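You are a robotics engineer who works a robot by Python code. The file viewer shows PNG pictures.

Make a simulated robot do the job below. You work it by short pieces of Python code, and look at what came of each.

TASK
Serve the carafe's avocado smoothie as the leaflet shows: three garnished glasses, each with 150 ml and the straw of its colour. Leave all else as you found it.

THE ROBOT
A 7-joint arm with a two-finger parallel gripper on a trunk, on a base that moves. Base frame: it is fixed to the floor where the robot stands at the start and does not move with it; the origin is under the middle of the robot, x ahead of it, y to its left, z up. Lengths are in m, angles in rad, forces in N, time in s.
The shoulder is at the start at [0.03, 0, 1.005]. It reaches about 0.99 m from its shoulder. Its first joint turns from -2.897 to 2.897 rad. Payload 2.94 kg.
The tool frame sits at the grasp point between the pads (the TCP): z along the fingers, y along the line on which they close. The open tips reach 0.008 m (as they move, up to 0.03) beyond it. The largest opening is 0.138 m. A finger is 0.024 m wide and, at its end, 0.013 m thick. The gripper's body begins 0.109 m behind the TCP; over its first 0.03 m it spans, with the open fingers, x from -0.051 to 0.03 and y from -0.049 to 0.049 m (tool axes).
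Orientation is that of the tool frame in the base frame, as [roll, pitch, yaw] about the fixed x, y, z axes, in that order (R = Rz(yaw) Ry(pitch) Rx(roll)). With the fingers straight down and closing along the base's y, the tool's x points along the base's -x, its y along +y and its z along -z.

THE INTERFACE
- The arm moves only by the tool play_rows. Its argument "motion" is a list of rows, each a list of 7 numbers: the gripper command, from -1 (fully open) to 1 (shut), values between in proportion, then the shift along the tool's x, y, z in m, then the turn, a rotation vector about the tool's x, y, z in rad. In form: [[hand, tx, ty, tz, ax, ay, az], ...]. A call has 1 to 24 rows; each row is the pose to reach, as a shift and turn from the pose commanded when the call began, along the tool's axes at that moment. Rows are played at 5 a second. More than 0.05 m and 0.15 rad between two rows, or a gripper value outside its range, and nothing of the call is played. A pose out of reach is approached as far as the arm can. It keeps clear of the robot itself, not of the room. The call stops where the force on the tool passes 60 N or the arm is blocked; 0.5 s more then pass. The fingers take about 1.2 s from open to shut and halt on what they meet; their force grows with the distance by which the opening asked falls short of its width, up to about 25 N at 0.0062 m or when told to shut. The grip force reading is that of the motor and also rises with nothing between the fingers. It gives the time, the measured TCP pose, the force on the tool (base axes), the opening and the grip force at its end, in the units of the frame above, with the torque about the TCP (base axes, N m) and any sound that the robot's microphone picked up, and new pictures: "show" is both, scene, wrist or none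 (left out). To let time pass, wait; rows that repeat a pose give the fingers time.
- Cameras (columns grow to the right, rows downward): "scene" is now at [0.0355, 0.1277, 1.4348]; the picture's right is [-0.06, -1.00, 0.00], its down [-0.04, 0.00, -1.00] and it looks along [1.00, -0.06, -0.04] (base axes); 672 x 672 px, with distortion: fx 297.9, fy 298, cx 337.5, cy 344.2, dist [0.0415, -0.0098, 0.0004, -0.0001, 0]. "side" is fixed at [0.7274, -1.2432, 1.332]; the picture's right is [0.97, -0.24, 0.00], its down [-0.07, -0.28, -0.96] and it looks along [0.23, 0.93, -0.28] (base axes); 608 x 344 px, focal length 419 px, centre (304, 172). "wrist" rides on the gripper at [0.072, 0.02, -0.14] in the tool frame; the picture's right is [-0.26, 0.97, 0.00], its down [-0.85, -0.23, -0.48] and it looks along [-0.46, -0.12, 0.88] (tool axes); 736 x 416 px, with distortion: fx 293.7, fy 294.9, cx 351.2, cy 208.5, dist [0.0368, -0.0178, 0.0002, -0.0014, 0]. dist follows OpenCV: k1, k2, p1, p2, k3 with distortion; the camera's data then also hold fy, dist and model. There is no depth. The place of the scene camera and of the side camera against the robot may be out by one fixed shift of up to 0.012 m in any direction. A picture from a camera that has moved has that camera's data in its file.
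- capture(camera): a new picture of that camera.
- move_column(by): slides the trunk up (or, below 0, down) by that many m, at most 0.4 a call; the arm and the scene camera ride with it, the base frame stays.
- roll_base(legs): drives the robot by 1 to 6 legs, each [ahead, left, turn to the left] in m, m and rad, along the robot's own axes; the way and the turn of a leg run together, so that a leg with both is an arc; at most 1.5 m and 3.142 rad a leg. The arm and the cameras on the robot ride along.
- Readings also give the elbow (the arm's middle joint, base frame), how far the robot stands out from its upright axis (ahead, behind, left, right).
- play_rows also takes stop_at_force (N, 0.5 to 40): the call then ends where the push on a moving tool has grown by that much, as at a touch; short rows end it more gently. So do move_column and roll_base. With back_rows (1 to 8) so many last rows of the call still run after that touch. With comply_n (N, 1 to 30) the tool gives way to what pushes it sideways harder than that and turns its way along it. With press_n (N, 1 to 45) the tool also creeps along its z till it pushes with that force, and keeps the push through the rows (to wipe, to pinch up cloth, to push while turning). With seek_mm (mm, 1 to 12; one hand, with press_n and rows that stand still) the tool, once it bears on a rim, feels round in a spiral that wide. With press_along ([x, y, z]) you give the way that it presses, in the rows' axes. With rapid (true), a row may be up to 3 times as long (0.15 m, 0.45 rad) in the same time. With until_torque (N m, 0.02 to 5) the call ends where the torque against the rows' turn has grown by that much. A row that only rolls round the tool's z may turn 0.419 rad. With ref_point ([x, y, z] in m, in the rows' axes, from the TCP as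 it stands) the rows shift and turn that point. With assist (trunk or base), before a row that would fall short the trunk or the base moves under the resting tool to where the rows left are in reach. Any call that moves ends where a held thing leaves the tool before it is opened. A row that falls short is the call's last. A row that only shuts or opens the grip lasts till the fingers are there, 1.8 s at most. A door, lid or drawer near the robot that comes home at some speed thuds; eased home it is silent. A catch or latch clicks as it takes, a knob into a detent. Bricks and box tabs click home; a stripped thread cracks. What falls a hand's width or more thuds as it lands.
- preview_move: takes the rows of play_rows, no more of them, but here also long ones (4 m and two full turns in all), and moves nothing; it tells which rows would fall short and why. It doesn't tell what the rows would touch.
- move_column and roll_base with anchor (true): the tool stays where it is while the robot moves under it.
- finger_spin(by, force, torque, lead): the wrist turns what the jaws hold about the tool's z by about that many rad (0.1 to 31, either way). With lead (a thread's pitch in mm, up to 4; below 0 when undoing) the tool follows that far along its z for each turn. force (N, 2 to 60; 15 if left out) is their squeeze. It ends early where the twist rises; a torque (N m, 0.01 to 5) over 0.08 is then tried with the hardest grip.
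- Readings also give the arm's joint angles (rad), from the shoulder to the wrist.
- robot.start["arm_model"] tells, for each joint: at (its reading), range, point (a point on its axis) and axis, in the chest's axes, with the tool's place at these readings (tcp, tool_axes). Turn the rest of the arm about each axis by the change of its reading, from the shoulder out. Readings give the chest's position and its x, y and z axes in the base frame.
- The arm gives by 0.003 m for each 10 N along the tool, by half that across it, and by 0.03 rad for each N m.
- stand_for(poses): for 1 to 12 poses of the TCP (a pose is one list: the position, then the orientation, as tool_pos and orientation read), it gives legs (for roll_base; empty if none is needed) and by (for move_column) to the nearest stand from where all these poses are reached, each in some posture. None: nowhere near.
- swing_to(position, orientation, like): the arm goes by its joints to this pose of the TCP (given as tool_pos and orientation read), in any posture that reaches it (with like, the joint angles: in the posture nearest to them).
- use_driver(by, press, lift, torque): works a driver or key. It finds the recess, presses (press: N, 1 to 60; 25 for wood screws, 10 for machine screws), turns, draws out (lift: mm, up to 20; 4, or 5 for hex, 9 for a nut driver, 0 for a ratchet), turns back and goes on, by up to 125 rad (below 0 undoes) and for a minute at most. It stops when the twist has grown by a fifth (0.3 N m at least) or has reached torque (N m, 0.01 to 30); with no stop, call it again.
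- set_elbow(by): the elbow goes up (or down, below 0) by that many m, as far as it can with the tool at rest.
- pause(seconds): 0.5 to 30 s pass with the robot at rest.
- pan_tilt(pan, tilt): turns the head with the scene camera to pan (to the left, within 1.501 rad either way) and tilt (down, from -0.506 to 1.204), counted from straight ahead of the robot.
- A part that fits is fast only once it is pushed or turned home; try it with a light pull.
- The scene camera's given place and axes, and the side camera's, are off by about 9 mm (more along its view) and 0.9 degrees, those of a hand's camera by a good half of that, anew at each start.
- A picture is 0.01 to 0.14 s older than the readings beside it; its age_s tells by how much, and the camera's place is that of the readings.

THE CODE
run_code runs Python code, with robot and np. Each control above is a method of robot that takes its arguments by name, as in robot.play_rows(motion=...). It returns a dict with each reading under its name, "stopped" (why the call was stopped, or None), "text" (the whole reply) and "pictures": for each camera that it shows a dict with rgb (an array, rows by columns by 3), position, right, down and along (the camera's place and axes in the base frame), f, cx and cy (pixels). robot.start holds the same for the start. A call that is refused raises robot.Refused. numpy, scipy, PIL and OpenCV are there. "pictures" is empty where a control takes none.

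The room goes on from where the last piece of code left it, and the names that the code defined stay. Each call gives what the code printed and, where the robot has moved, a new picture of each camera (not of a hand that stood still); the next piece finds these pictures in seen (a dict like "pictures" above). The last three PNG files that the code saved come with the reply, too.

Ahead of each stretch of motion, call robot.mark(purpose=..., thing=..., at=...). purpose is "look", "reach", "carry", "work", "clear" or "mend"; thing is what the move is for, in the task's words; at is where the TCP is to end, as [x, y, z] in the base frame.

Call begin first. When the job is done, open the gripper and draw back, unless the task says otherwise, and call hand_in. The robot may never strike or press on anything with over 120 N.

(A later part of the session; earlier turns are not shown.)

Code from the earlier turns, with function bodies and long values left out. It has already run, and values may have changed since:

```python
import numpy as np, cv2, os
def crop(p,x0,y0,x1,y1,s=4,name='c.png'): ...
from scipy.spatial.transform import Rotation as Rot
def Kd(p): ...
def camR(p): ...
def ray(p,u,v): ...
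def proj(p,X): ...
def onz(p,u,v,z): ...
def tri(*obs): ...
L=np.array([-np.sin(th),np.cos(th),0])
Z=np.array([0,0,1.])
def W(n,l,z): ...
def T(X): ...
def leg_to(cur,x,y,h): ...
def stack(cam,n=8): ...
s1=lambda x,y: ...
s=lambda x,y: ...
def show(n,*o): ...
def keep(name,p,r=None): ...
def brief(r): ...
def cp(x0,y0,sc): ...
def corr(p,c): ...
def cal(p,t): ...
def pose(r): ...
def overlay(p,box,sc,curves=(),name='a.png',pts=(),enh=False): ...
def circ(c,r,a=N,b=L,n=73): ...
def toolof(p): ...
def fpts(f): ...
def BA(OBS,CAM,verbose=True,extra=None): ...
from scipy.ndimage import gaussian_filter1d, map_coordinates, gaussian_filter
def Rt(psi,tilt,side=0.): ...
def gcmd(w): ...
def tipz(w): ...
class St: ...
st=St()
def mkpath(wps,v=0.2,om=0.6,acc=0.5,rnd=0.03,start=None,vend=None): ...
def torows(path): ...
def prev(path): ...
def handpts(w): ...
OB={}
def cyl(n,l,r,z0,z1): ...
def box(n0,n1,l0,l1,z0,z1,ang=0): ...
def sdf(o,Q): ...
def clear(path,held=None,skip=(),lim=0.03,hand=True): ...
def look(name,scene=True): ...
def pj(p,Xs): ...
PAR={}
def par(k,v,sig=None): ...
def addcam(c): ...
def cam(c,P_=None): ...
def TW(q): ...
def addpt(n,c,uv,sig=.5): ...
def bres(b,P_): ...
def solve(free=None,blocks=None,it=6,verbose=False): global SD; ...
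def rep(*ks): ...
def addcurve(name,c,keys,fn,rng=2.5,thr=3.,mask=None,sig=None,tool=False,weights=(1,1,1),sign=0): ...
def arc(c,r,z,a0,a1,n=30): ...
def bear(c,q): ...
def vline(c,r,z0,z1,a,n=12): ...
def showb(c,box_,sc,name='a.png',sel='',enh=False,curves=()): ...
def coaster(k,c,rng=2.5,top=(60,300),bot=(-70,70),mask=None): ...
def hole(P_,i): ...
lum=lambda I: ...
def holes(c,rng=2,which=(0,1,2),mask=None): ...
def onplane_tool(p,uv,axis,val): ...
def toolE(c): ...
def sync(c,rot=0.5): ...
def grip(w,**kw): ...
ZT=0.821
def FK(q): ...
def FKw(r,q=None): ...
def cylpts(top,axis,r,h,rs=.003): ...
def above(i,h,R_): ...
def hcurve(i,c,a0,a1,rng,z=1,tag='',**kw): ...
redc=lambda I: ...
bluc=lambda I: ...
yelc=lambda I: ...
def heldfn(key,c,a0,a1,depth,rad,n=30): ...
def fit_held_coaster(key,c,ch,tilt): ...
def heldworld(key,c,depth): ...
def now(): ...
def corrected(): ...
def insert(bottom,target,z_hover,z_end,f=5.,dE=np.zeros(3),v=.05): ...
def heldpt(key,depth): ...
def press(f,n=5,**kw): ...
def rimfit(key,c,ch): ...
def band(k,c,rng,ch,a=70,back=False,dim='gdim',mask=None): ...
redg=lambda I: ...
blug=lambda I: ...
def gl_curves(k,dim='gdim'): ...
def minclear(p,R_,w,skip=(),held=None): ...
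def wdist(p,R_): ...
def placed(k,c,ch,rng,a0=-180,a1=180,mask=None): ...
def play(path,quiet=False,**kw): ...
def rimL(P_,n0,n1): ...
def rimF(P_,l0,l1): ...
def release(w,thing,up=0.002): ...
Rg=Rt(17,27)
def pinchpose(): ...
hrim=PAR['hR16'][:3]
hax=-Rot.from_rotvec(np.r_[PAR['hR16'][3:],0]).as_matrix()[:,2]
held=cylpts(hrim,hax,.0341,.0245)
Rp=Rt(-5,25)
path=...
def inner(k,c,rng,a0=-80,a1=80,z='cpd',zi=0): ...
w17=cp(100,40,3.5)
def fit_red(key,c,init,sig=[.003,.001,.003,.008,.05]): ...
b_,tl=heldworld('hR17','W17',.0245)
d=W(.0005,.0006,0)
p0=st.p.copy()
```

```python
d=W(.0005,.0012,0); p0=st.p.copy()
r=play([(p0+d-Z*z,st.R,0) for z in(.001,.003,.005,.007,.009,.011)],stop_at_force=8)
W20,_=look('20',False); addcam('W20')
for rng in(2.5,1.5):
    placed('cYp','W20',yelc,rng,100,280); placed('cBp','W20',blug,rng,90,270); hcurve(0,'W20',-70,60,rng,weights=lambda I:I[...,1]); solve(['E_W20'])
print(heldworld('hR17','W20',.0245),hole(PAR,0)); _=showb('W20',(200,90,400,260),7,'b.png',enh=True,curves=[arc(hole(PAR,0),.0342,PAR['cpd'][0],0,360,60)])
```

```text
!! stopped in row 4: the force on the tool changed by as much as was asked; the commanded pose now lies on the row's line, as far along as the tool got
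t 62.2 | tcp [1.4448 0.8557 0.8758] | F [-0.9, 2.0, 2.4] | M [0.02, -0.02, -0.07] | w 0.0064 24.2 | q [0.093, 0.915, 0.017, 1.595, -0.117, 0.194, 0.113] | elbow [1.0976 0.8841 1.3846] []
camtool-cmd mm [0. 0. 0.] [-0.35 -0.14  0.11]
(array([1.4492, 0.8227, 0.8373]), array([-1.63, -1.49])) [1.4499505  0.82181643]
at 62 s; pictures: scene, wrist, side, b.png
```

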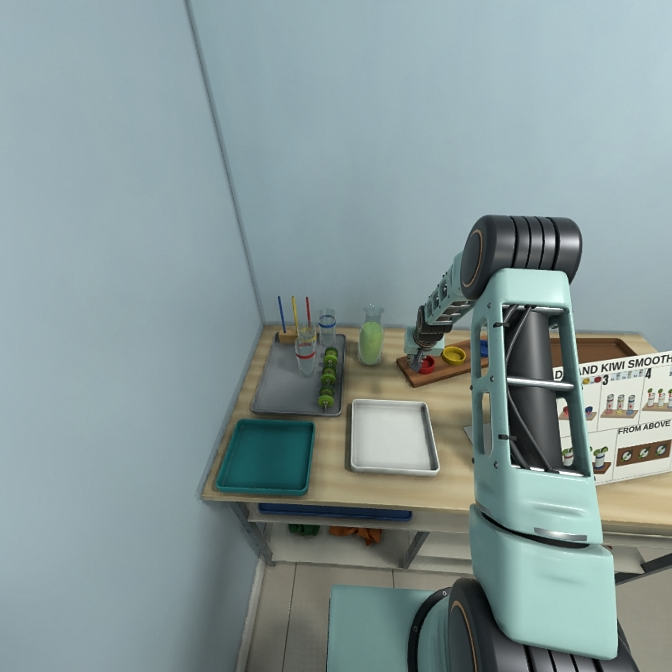

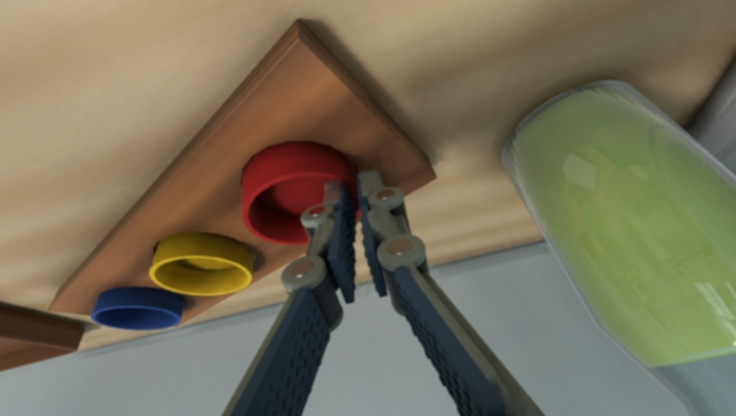

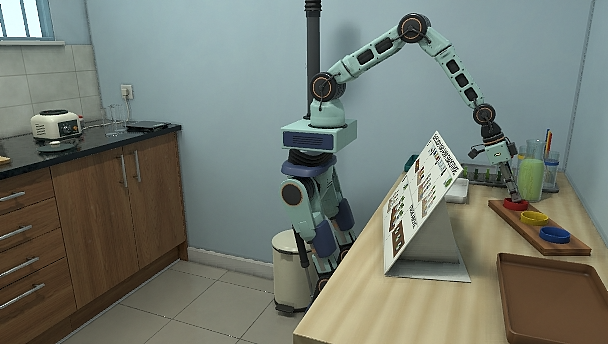

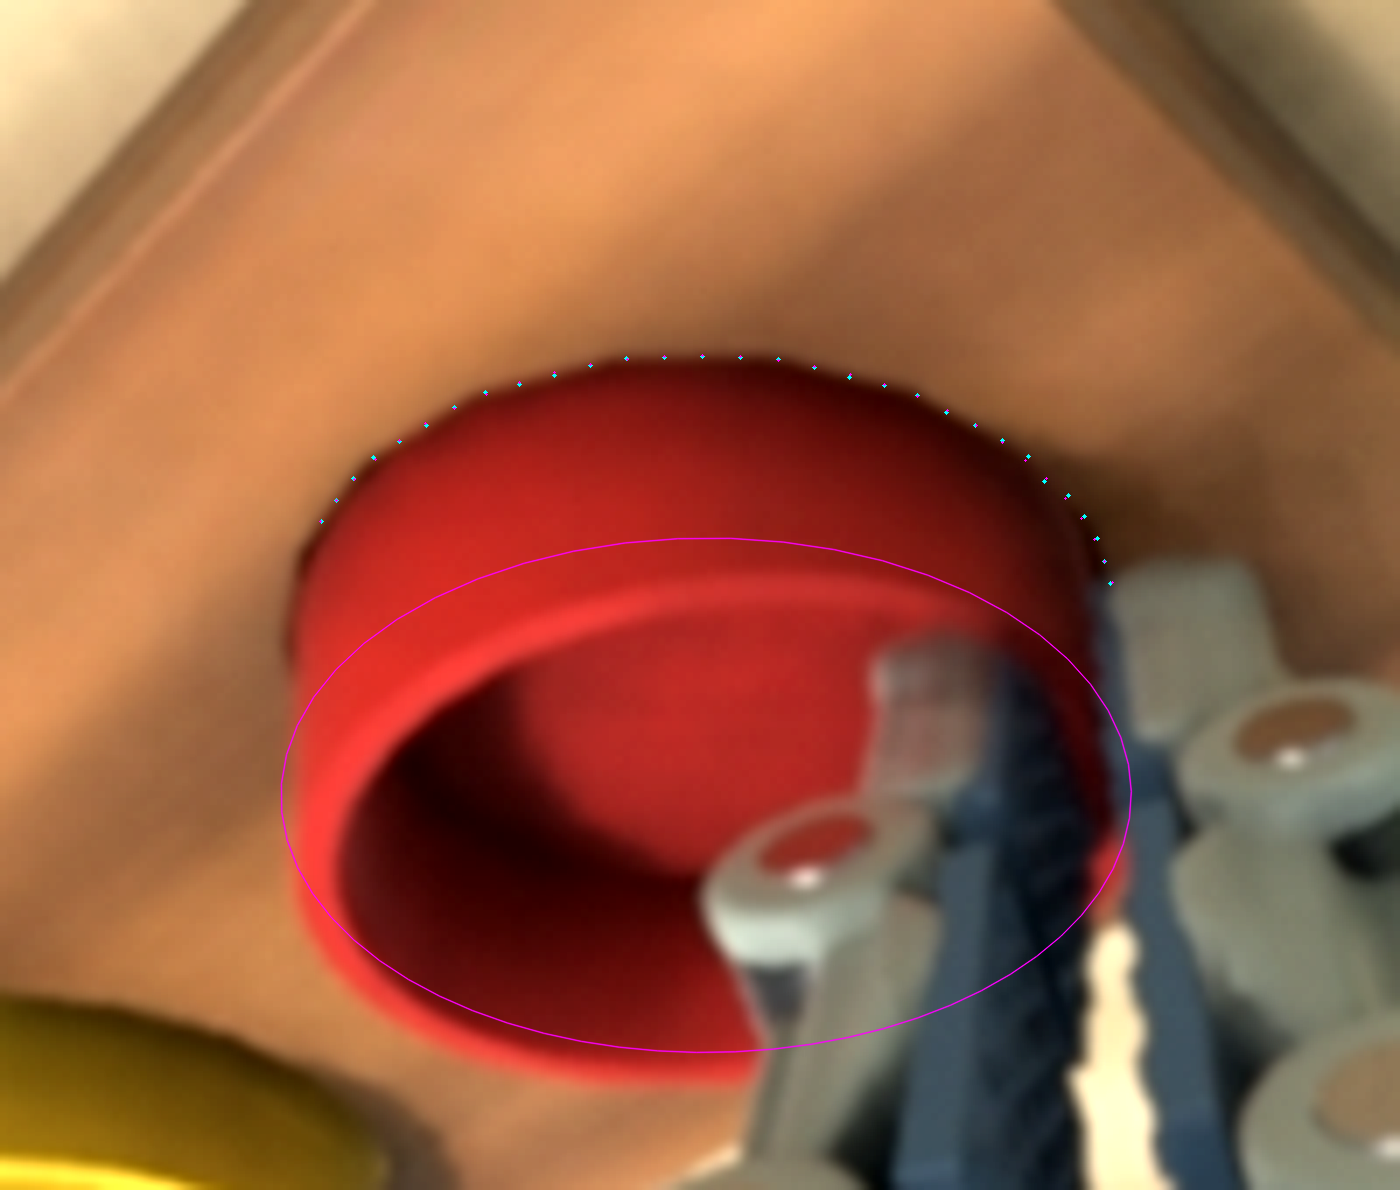

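```python
robot.mark(purpose='clear',thing='red coaster',at=list(st.p+Z*.05))
r=play([(st.p+Z*.001,st.R,.010),(st.p+Z*.003,st.R,.016)])
W21,_=look('21',False); addcam('W21')
for rng in(2.5,1.5):
    placed('cYp','W21',yelc,rng,100,280); placed('cBp','W21',blug,rng,90,270); hcurve(0,'W21',-70,60,rng,weights=lambda I:I[...,1]); solve(['E_W21'])
_=showb('W21',(200,90,400,260),7,'b.png',enh=True,curves=[arc(hole(PAR,0),.0342,PAR['cpd'][0],0,360,60)])
```

```text
t 63.0 | tcp [1.4447 0.8554 0.878 ] | F [0.0, 0.2, -0.1] | M [0.0, -0.03, -0.01] | w 0.016 0.0 | q [0.098, 0.911, 0.024, 1.593, -0.115, 0.199, 0.112] | elbow [1.095  0.8797 1.3864] []
camtool-cmd mm [ 0.6 -1.  -2. ] [-0.11 -0.13  0.06]
at 63 s; pictures: scene, wrist, side, b.png
```

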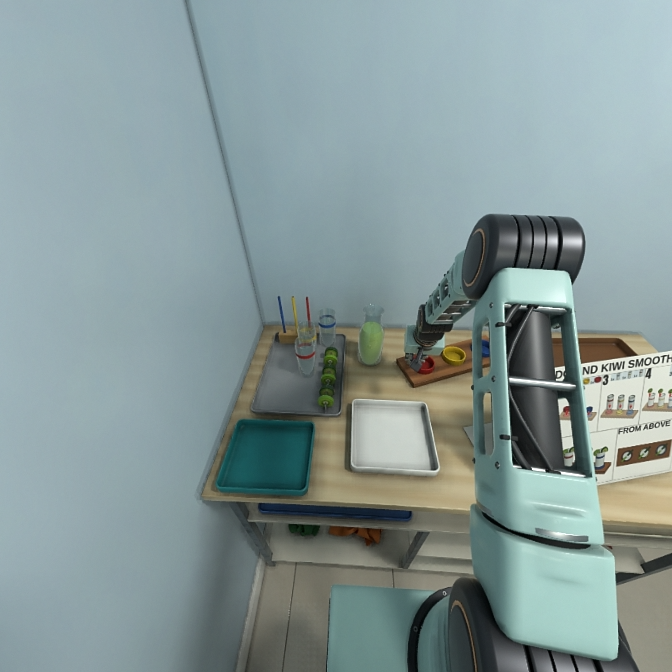

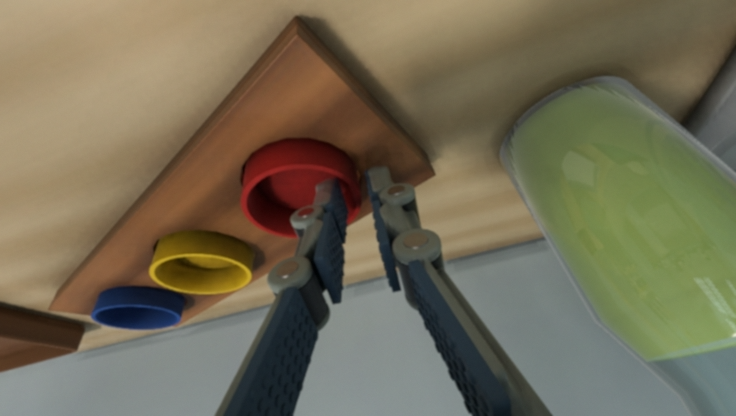

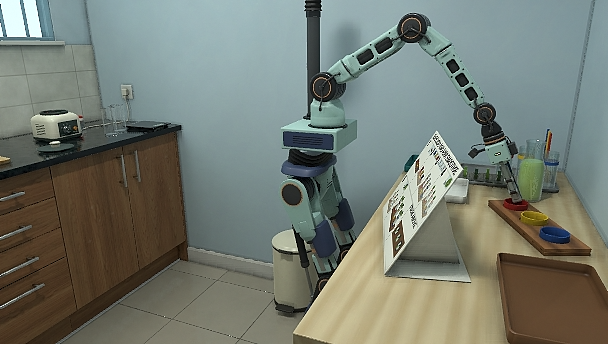

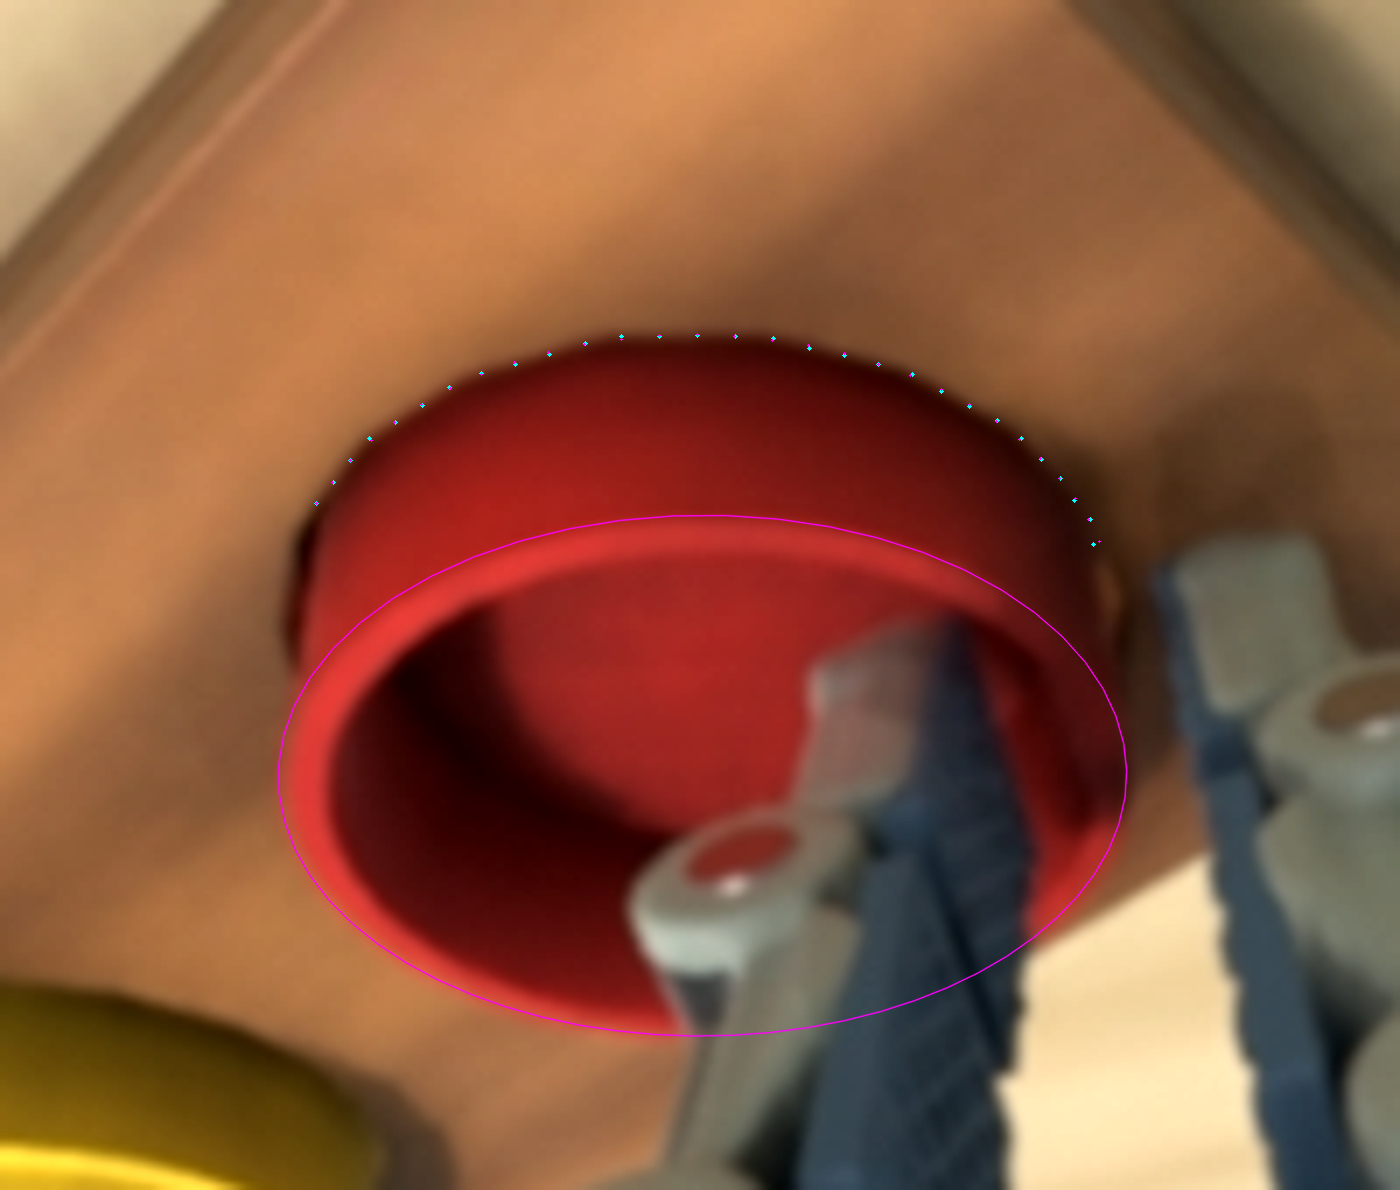

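```python
par('cRp',hole(PAR,0))
for rng in(2.5,1.5):
    placed('cRp','W21',lambda I:I[...,0]-I[...,1],rng,90,270,mask=lambda uv:uv[:,0]<290); inner('cRp','W21',1.5,-110,20); solve()
rep('cRp','cYp','cBp','cpd','cin')
def sil(k,c,r,z0,z1):
    v=T(cam(c)['position'])[:2]-PAR[k]; b=np.degrees(np.arctan2(v[1],v[0])); a=np.degrees(np.arccos(r/np.linalg.norm(v)))
    return [vline(PAR[k],r,z0,z1,b+a),vline(PAR[k],r,z0,z1,b-a)]
cs=lambda k,c:[arc(PAR[k],.0285,z,0,360,60) for z in(.8247,.953)]+sil(k,c,.0285,.8247,.953)
def enh(c,box_,sc,name,curves=(),g=1.):
    p_=dict(cam(c)); im=p_['rgb'].astype(float); x0,y0,x1,y1=box_
    bl=gaussian_filter(im,(6,6,0)); p_['rgb']=np.clip(128+(bl-bl[y0:y1,x0:x1].mean())*.8+(im-bl)*4*g,0,255).astype(np.uint8)
    return overlay(p_,box_,sc,curves,name)
_=enh('W9',(245,170,425,405),5.5,'a.png',cs('gR','W9')+cs('gY','W9'))
_=enh('W14',(0,90,240,416),4,'b.png',cs('gY','W14'))
_=enh('W9',(245,170,425,405),5.5,'c.png')
```

```text
cRp [1.4512, 0.8219] sd mm [0.6, 0.3]
cYp [1.4937, 0.717] sd mm [0.6, 0.3]
cBp [1.5315, 0.6153] sd mm [0.7, 0.5]
cpd [0.8566] sd mm [0.9]
cin [0.0314] sd mm [0.1]
at 63 s; pictures: a.png, b.png, c.png
```

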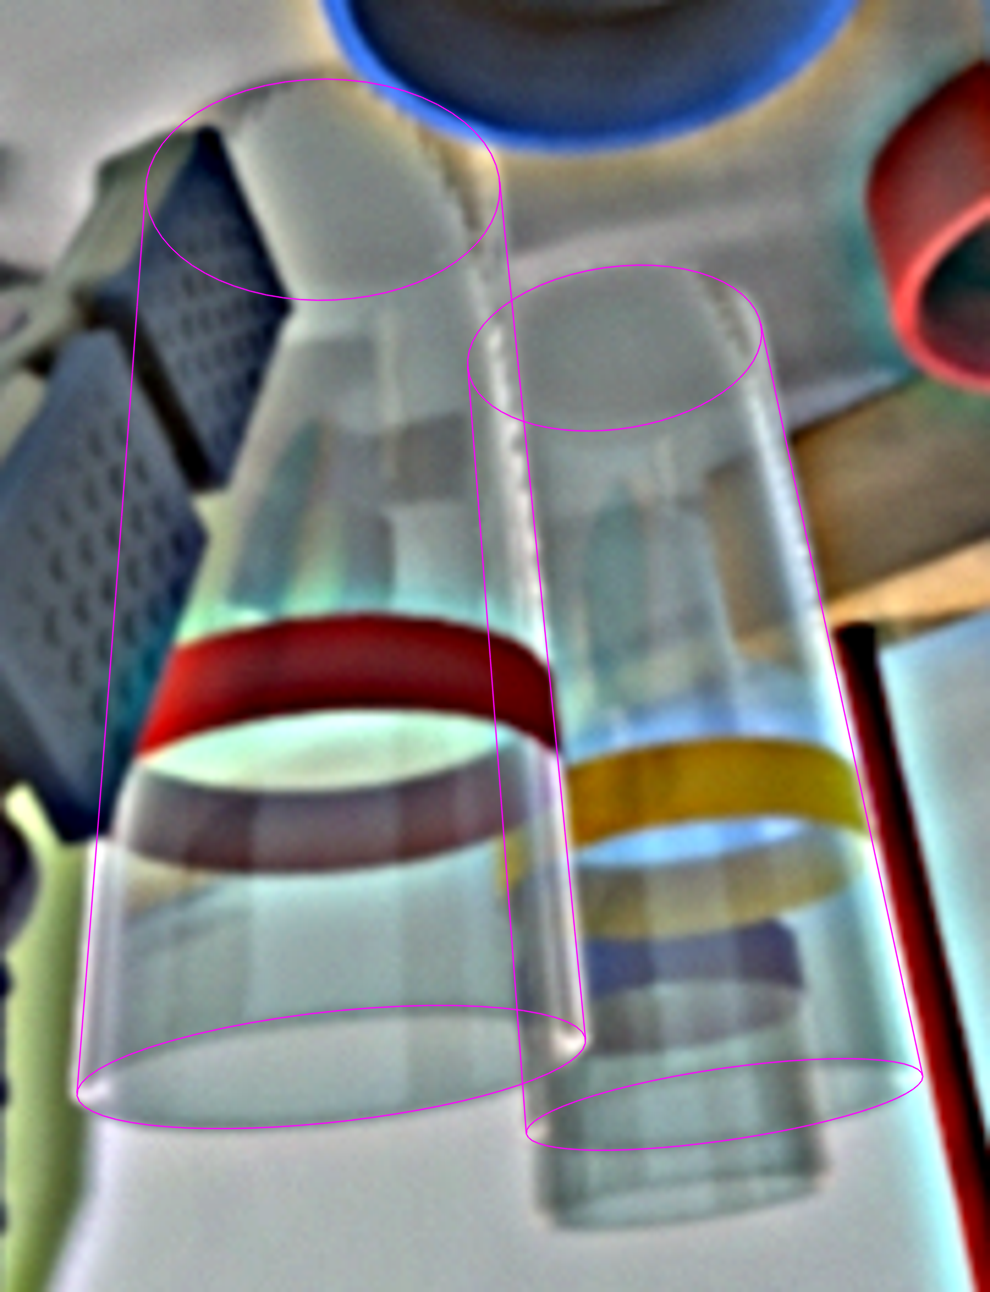

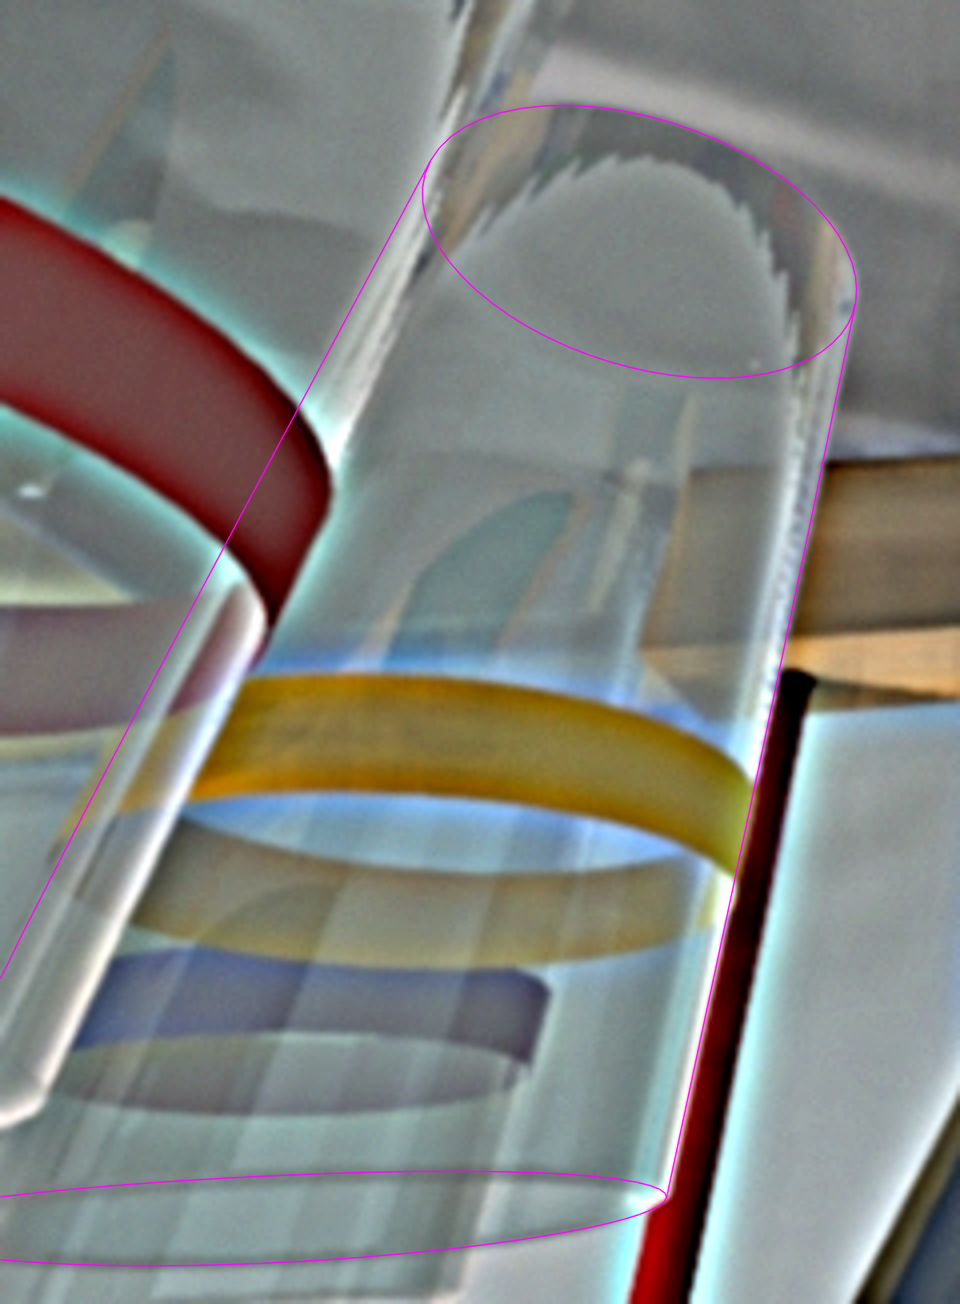

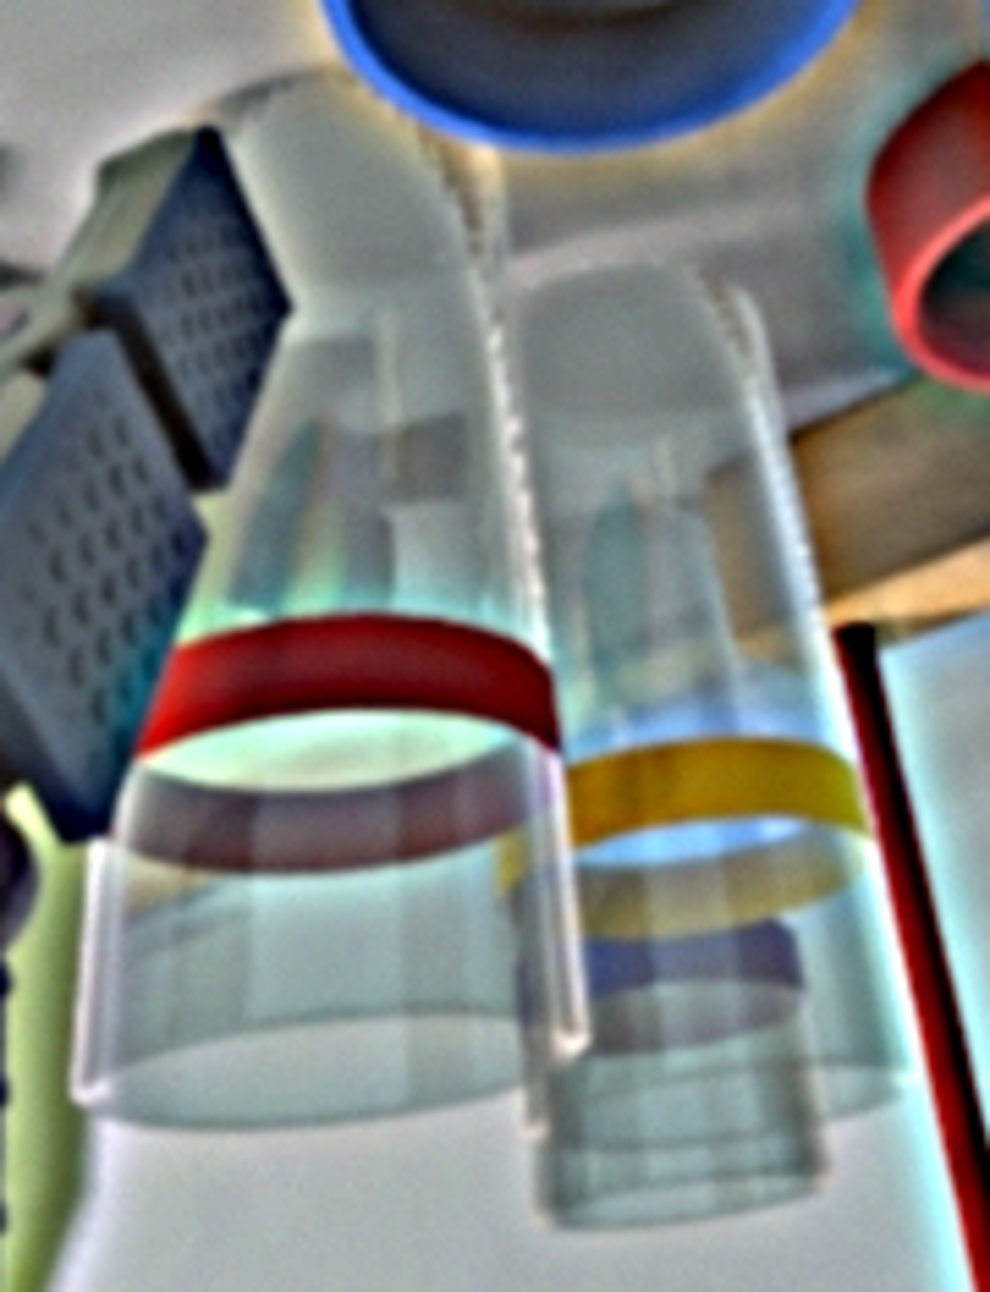

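```python
GH=.1285; GR=.0288
for k in('gR','gY','gB'): OB[k]=cyl(*PAR[k],GR,ZT,.9535)
OB['cRp']=cyl(*PAR['cRp'],.0343,ZT,.857)
sync('W21',.5)
GP=.012
def glasspose(k,R_): return W(*PAR[k],.9532-.035)-R_[:,2]*GP
for k,t in(('gR',28),('gY',28),('gB',31)):
    for psi in(0,10,20,30):
        R_=Rt(psi,t); p=glasspose(k,R_); print(k,psi,minclear(p,R_,.074,{'gR':('gR',),'gY':('gR','gY'),'gB':('gR','gY','gB')}[k]),wdist(p,R_))
Rg=Rt(12,28); gp=glasspose('gR',Rg)
path=mkpath([(st.p+W(-.005,0,.05),st.R,.016),(W(1.36,.93,1.0),Rt(3,26),.05),(W(1.345,1.13,1.01),Rg,.076),(gp-Rg[:,2]*.055,Rg,.076)],v=.22,rnd=.04)
clear(path); prev(path)
robot.mark(purpose='reach',thing='red glass',at=list(gp))
r=play(path)
W22,S22=look('22'); addcam('W22')
_=showb('W22',(150,0,600,416),3,curves=gl_curves('gR')[:2]+cs('gR','W22'))
```

```text
sync mm [-0.  -0.1 -1.7] [-0.08 -0.12  0.04]
gR 0 (np.float64(24.3), 'sl3') 0.578
gR 10 (np.float64(25.2), 'sl4') 0.568
gR 20 (np.float64(22.7), 'sl4') 0.564
gR 30 (np.float64(20.3), 'gY') 0.564
gY 0 (np.float64(22.5), 'sl5') 0.644
gY 10 (np.float64(21.0), 'gB') 0.636
gY 20 (np.float64(15.7), 'gB') 0.632
gY 30 (np.float64(12.6), 'gB') 0.634
gB 0 (np.float64(-2.0), 'sR') 0.676
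gB 10 (np.float64(4.8), 'sR') 0.67
gB 20 (np.float64(4.1), 'sR') 0.669
gB 30 (np.float64(8.9), 'sR') 0.674
clear: {'cRp': (np.float64(3.8), 0.0, [0.008, -0.012, 0.025]), 'gR': (np.float64(12.6), 11.7, [-0.008, 0.042, 0.024]), 'board': (np.float64(23.3), 0.0, [0.008, 0.017, 0.025])} rows 13
preview: every row is in reach
t 66.1 | tcp [1.393  1.187  0.9787] | F [0.1, -0.1, -1.0] | M [-0.02, -0.01, 0.0] | w 0.0752 0.0 | q [-0.571, 0.735, -0.122, 1.607, -0.173, 0.342, 0.442] | elbow [1.0166 1.0491 1.4355] []
camtool-cmd mm [-0.1  2.4  0.3] [-0.28  0.12  0.13]
at 66 s; pictures: scene, wrist, side, a.png
```

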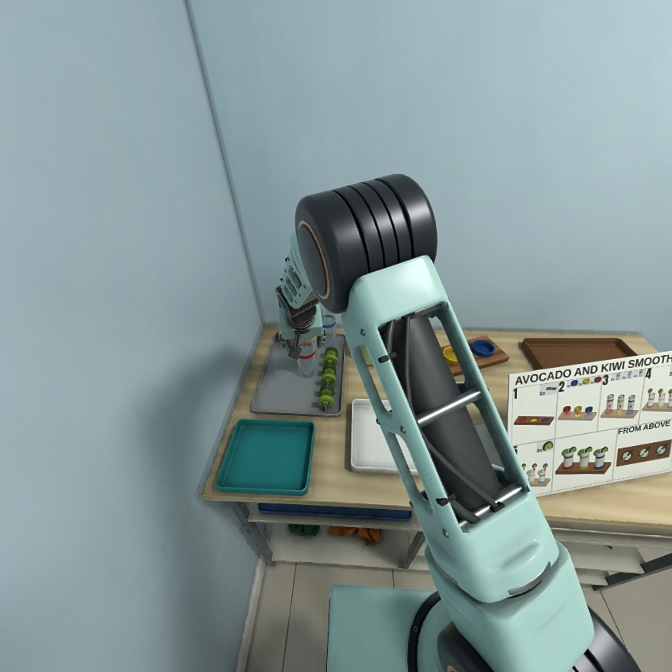

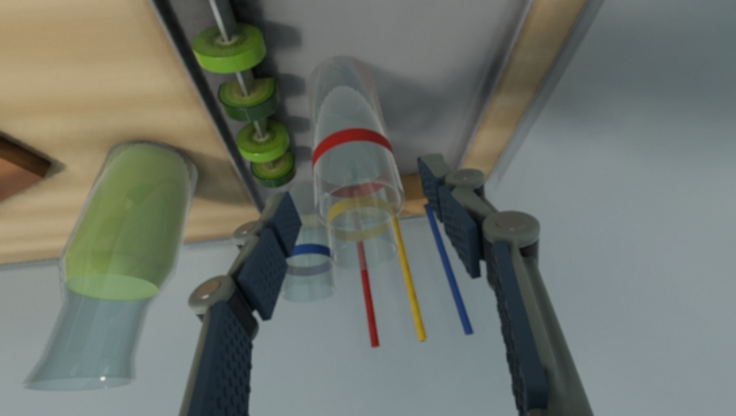

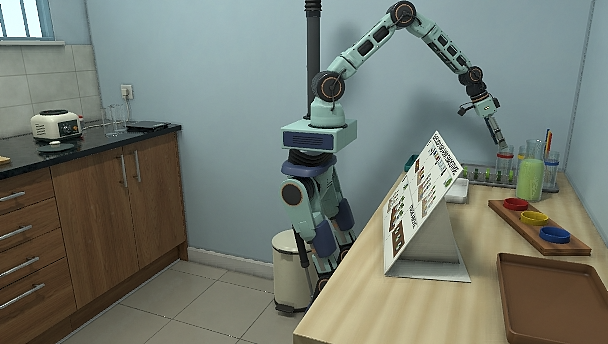

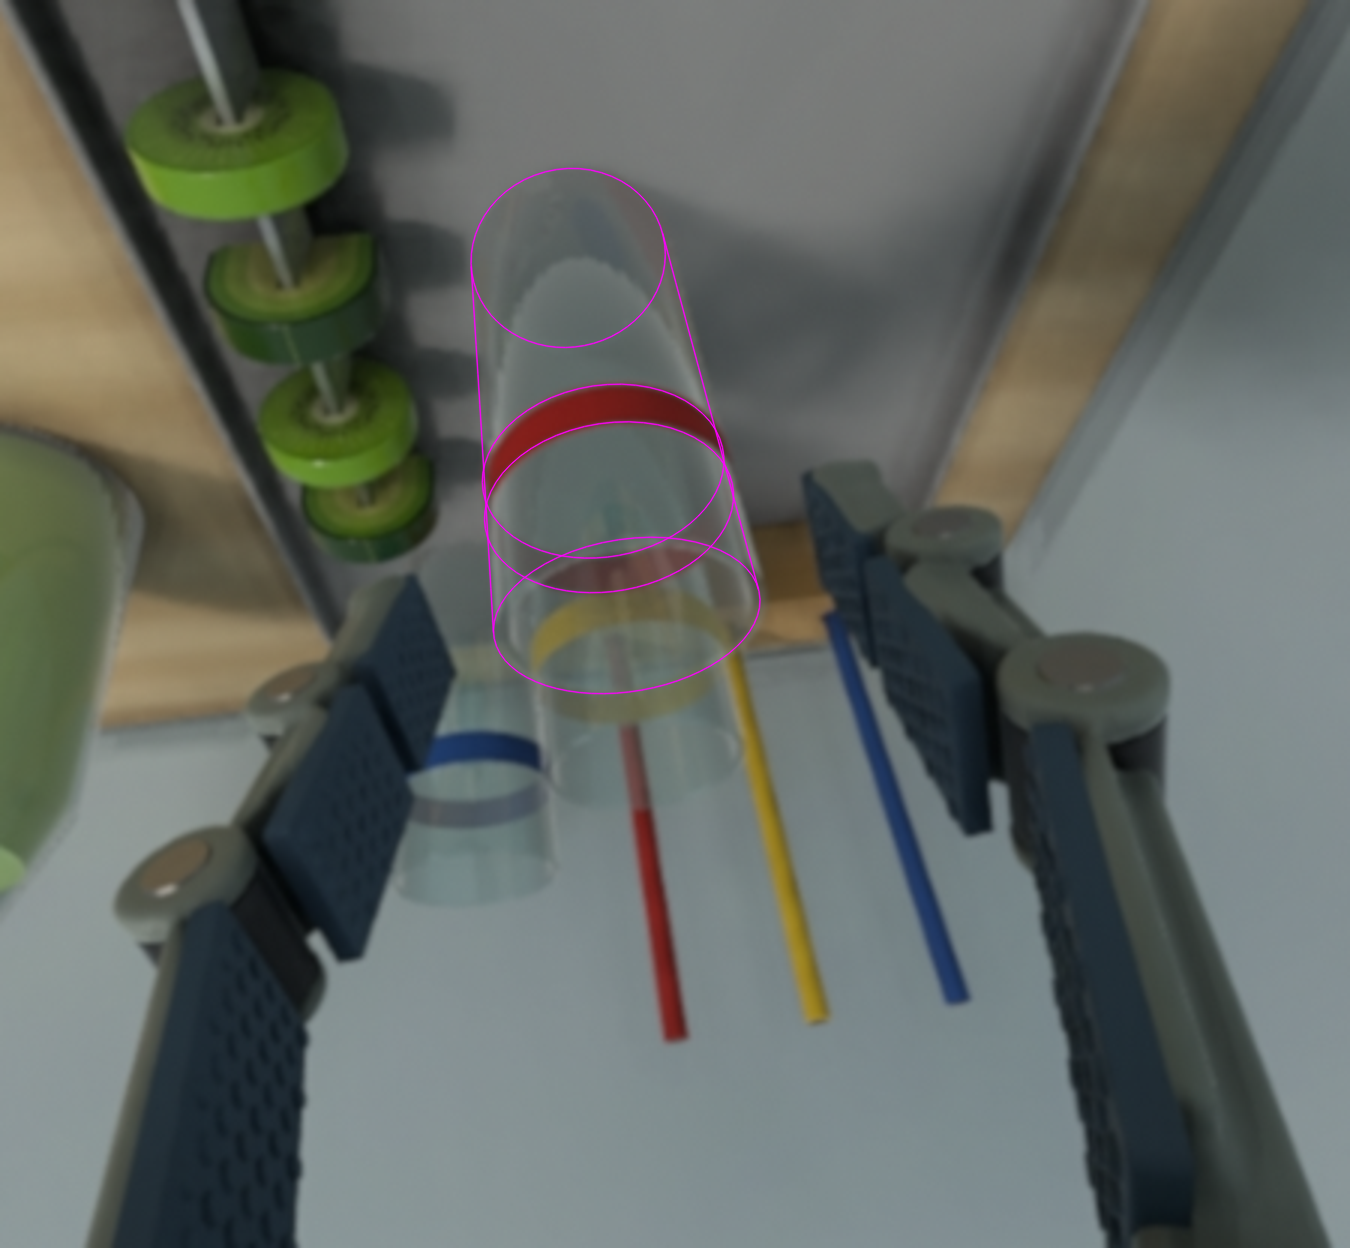

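```python
w22=cp(150,0,3)
for n,uv in(('sR',(676,1038)),('sY',(818,1019)),('sB',(958,1000))): addpt(n,'W22',w22(*uv),.6)
for rng in(2,1.5):
    band('gR','W22',rng,redg); band('gB','W22',rng,blug,a=45,back=True); solve()
rep('gR','gB','sR','sY','sB','E_W22'); sync('W22',1.)
gp=glasspose('gR',Rg)
path=mkpath([(gp,Rg,.074)],v=.1,acc=.3); clear(path,lim=.02)
r=play(path,quiet=True); r=grip(0.)
W23,_=look('23',False); addcam('W23')
def heldglass(k,c,ch):
    kk=k+c; par(kk,PAR[k])
    for rng in(4,2,1.5): band(kk,c,rng,ch,a=62); solve([kk])
    t_,R_=toolE(c); hb=R_.T@(W(*PAR[kk],.8247)-t_); print(PAR[kk].round(4),PAR[k].round(4),'bottom in tool',hb.round(4)); return hb,R_.T@Z
hb,hax=heldglass('gR','W23',redg)
_=showb('W23',(200,0,520,330),3.6,curves=cs('gRW23','W23'))
```

```text
gR [1.4242, 1.1912] sd mm [0.7, 0.4]
gB [1.5693, 1.1365] sd mm [0.8, 0.5]
sR [1.5679, 1.1967, 1.0113] sd mm [1.8, 0.7, 1.0]
sY [1.5686, 1.2417, 1.0113] sd mm [1.9, 0.9, 1.1]
sB [1.5688, 1.2867, 1.0111] sd mm [2.0, 1.1, 1.1]
E_W22 [-0.0008, -0.0001, -0.0006, 0.0, 0.0001, 0.0002] sd mm [0.4, 0.4, 0.5, 1.2, 1.3, 1.4]
sync mm [-0.7  1.6  0.5] [-0.27  0.12  0.13]
clear: {'gR': (np.float64(7.8), 1.0, [-0.008, -0.041, 0.024])} rows 4
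t 68.6 | tcp [1.4184 1.1893 0.9289] | F [0.4, 0.0, -0.5] | M [0.01, 0.03, 0.04] | w 0.0572 24.7 | q [-0.541, 0.874, -0.11, 1.504, -0.166, 0.295, 0.431] | elbow [1.0491 1.0618 1.3956] ['mean force: [0.2, -0.04, 0.07]']
camtool-cmd mm [ 0.2  0.6 -1.1] [ 0.16 -0.12  0.12]
[1.424  1.1915] [1.4242 1.1912] bottom in tool [ 0.044  -0.0005  0.0933]
at 69 s; pictures: scene, wrist, side, a.png
```

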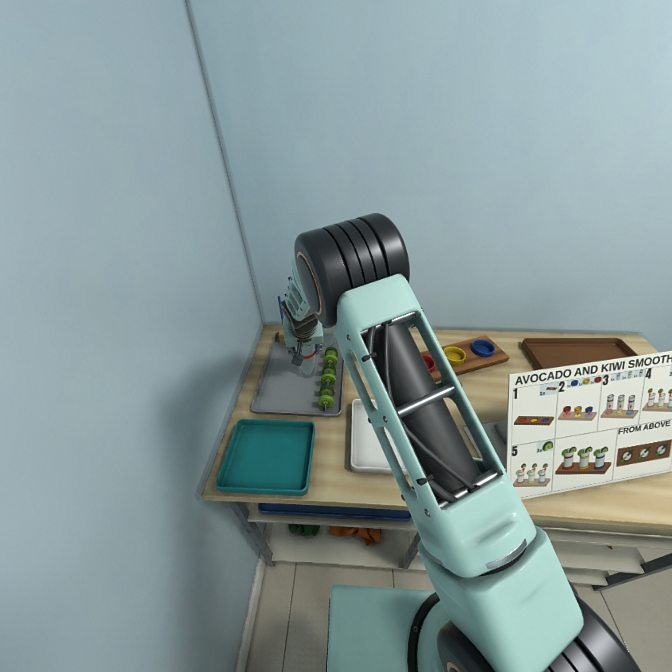

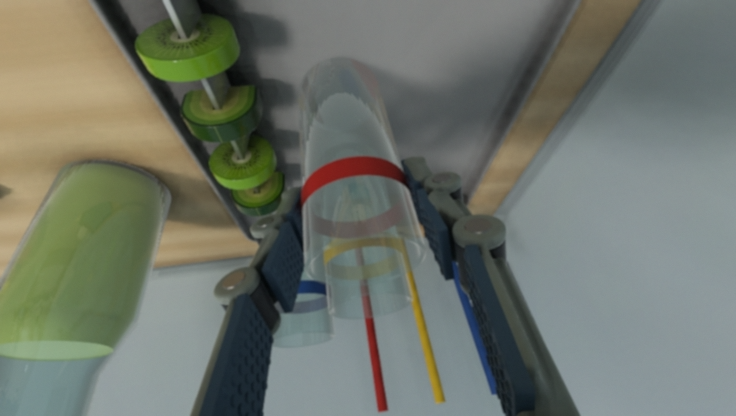

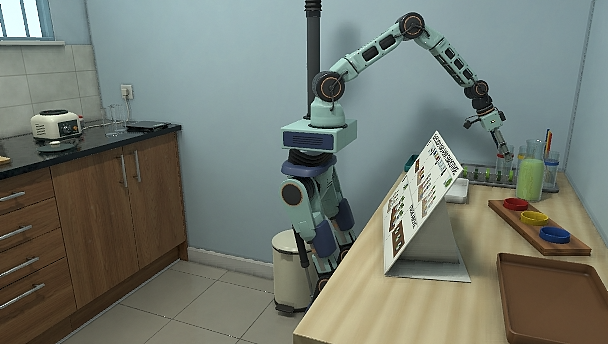

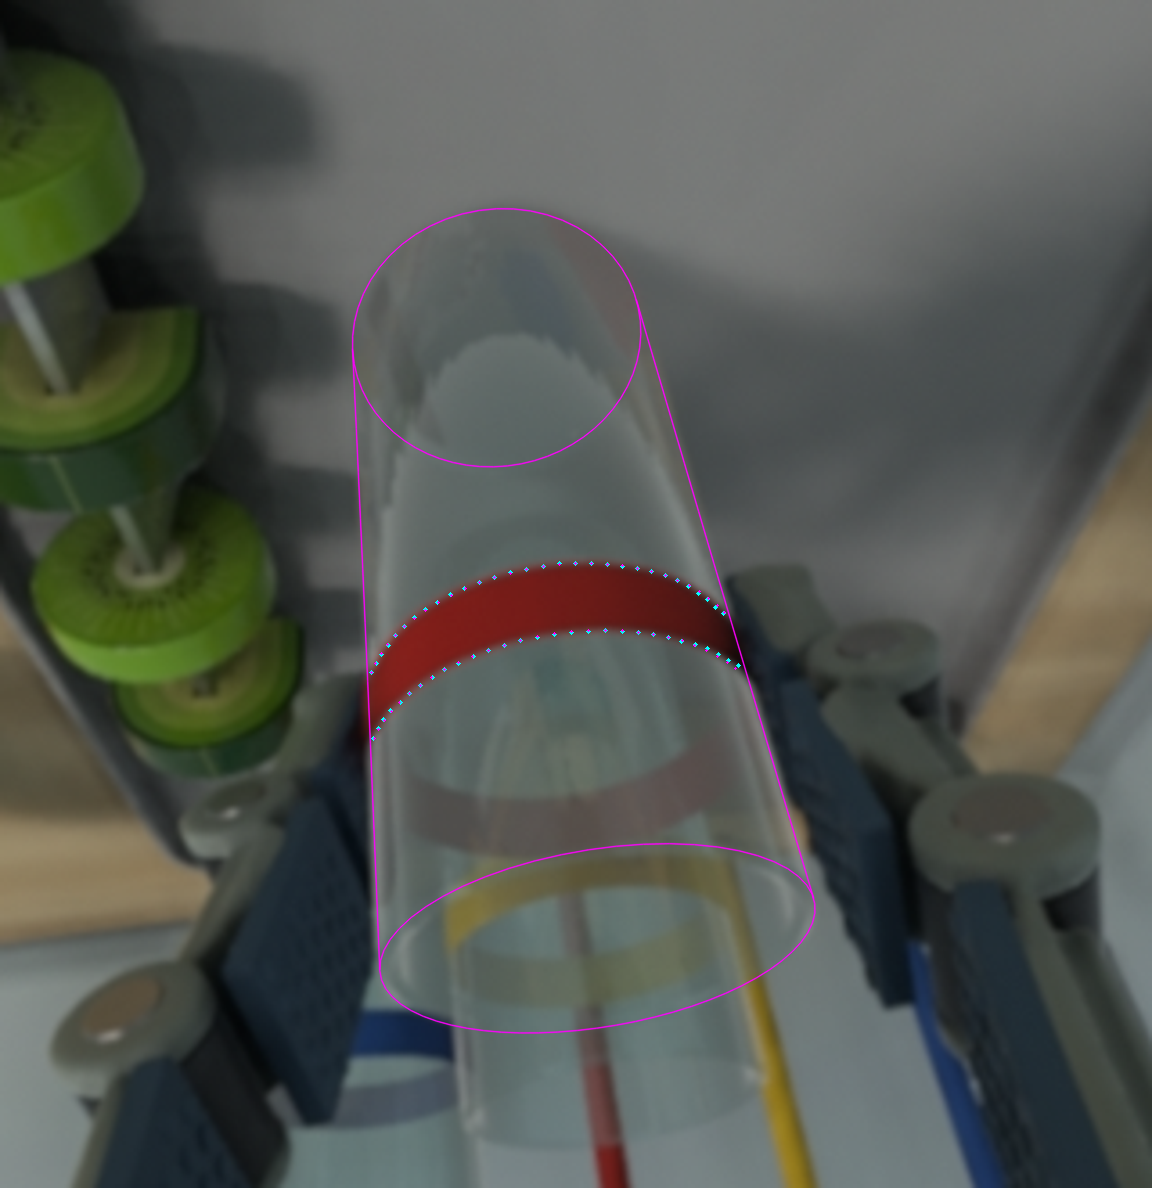

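```python
sync('W23'); OB.pop('gR')
held=cylpts(hb+hax*GH,hax,GR,GH)
def upright(psi,hax):
    R_=Rt(psi,np.degrees(np.arctan2(-hax[0],-hax[2]))); v=R_@hax; return Rot.from_rotvec(np.cross(v,Z)).as_matrix()@R_
def gpose(n,l,zb,R_): return W(n,l,zb)-R_@hb
Rp=upright(-7,hax); c=PAR['cRp']
path=mkpath([(st.p+W(-.008,0,.07),st.R,0),(gpose(1.385,1.12,.915,upright(8,hax)),upright(8,hax)),(gpose(1.385,.95,.915,upright(0,hax)),upright(0,hax)),(gpose(c[0]-.005,c[1]+.01,.905,Rp),Rp),(gpose(*c,.865,Rp),Rp)],v=.22,rnd=.04)
clear(path,held); prev(path)
robot.mark(purpose='carry',thing='red glass',at=list(gpose(*c,.836,Rp)))
r=play(path)
W24,S24=look('24'); addcam('W24')
def gl_held_curves(c):
    t_,R_=toolE(c); b=t_+R_@hb; ax=R_@hax; a=np.cross(ax,L); a/=np.linalg.norm(a)
    return [circ(b+ax*h,GR,a,np.cross(ax,a)) for h in(0,PAR['gdim'][1]-.8247,GH)]
_=showb('W24',(200,0,520,330),3.6,curves=gl_held_curves('W24')+[arc(c,r_,PAR['cpd'][0],0,360,60) for r_ in(.0342,.0314)])
```

```text
sync mm [ 0.2  0.6 -1.1] [ 0.16 -0.12  0.12]
clear: {'cRp': (np.float64(8.0), 12.0, [0.043, 0.025, 0.091]), 'sl3': (np.float64(11.5), 1.3, [0.05, -0.025, 0.087]), 'gY': (np.float64(17.8), 0.0, [-0.029, -0.008, 0.009]), 'table': (np.float64(18.6), 0.0, [0.024, 0.015, 0.101]), 'sl4': (np.float64(21.5), 1.3, [0.029, -0.021, 0.098]), 'sl2': (np.float64(26.5), 1.7, [0.061, -0.016, 0.081]), 'board': (np.float64(27.6), 12.0, [0.043, 0.025, 0.091])} rows 13
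preview: every row is in reach
t 71.7 | tcp [1.4464 0.8213 0.9684] | F [-0.5, 0.2, -2.0] | M [0.0, 0.02, 0.0] | w 0.0572 24.9 | q [0.166, 0.733, 0.037, 1.644, -0.058, 0.272, 0.042] | elbow [1.0514 0.8625 1.4364] []
camtool-cmd mm [ 0.9 -2.3  0.4] [ 0.3  -0.1  -0.15]
at 72 s; pictures: scene, wrist, side, a.png
```

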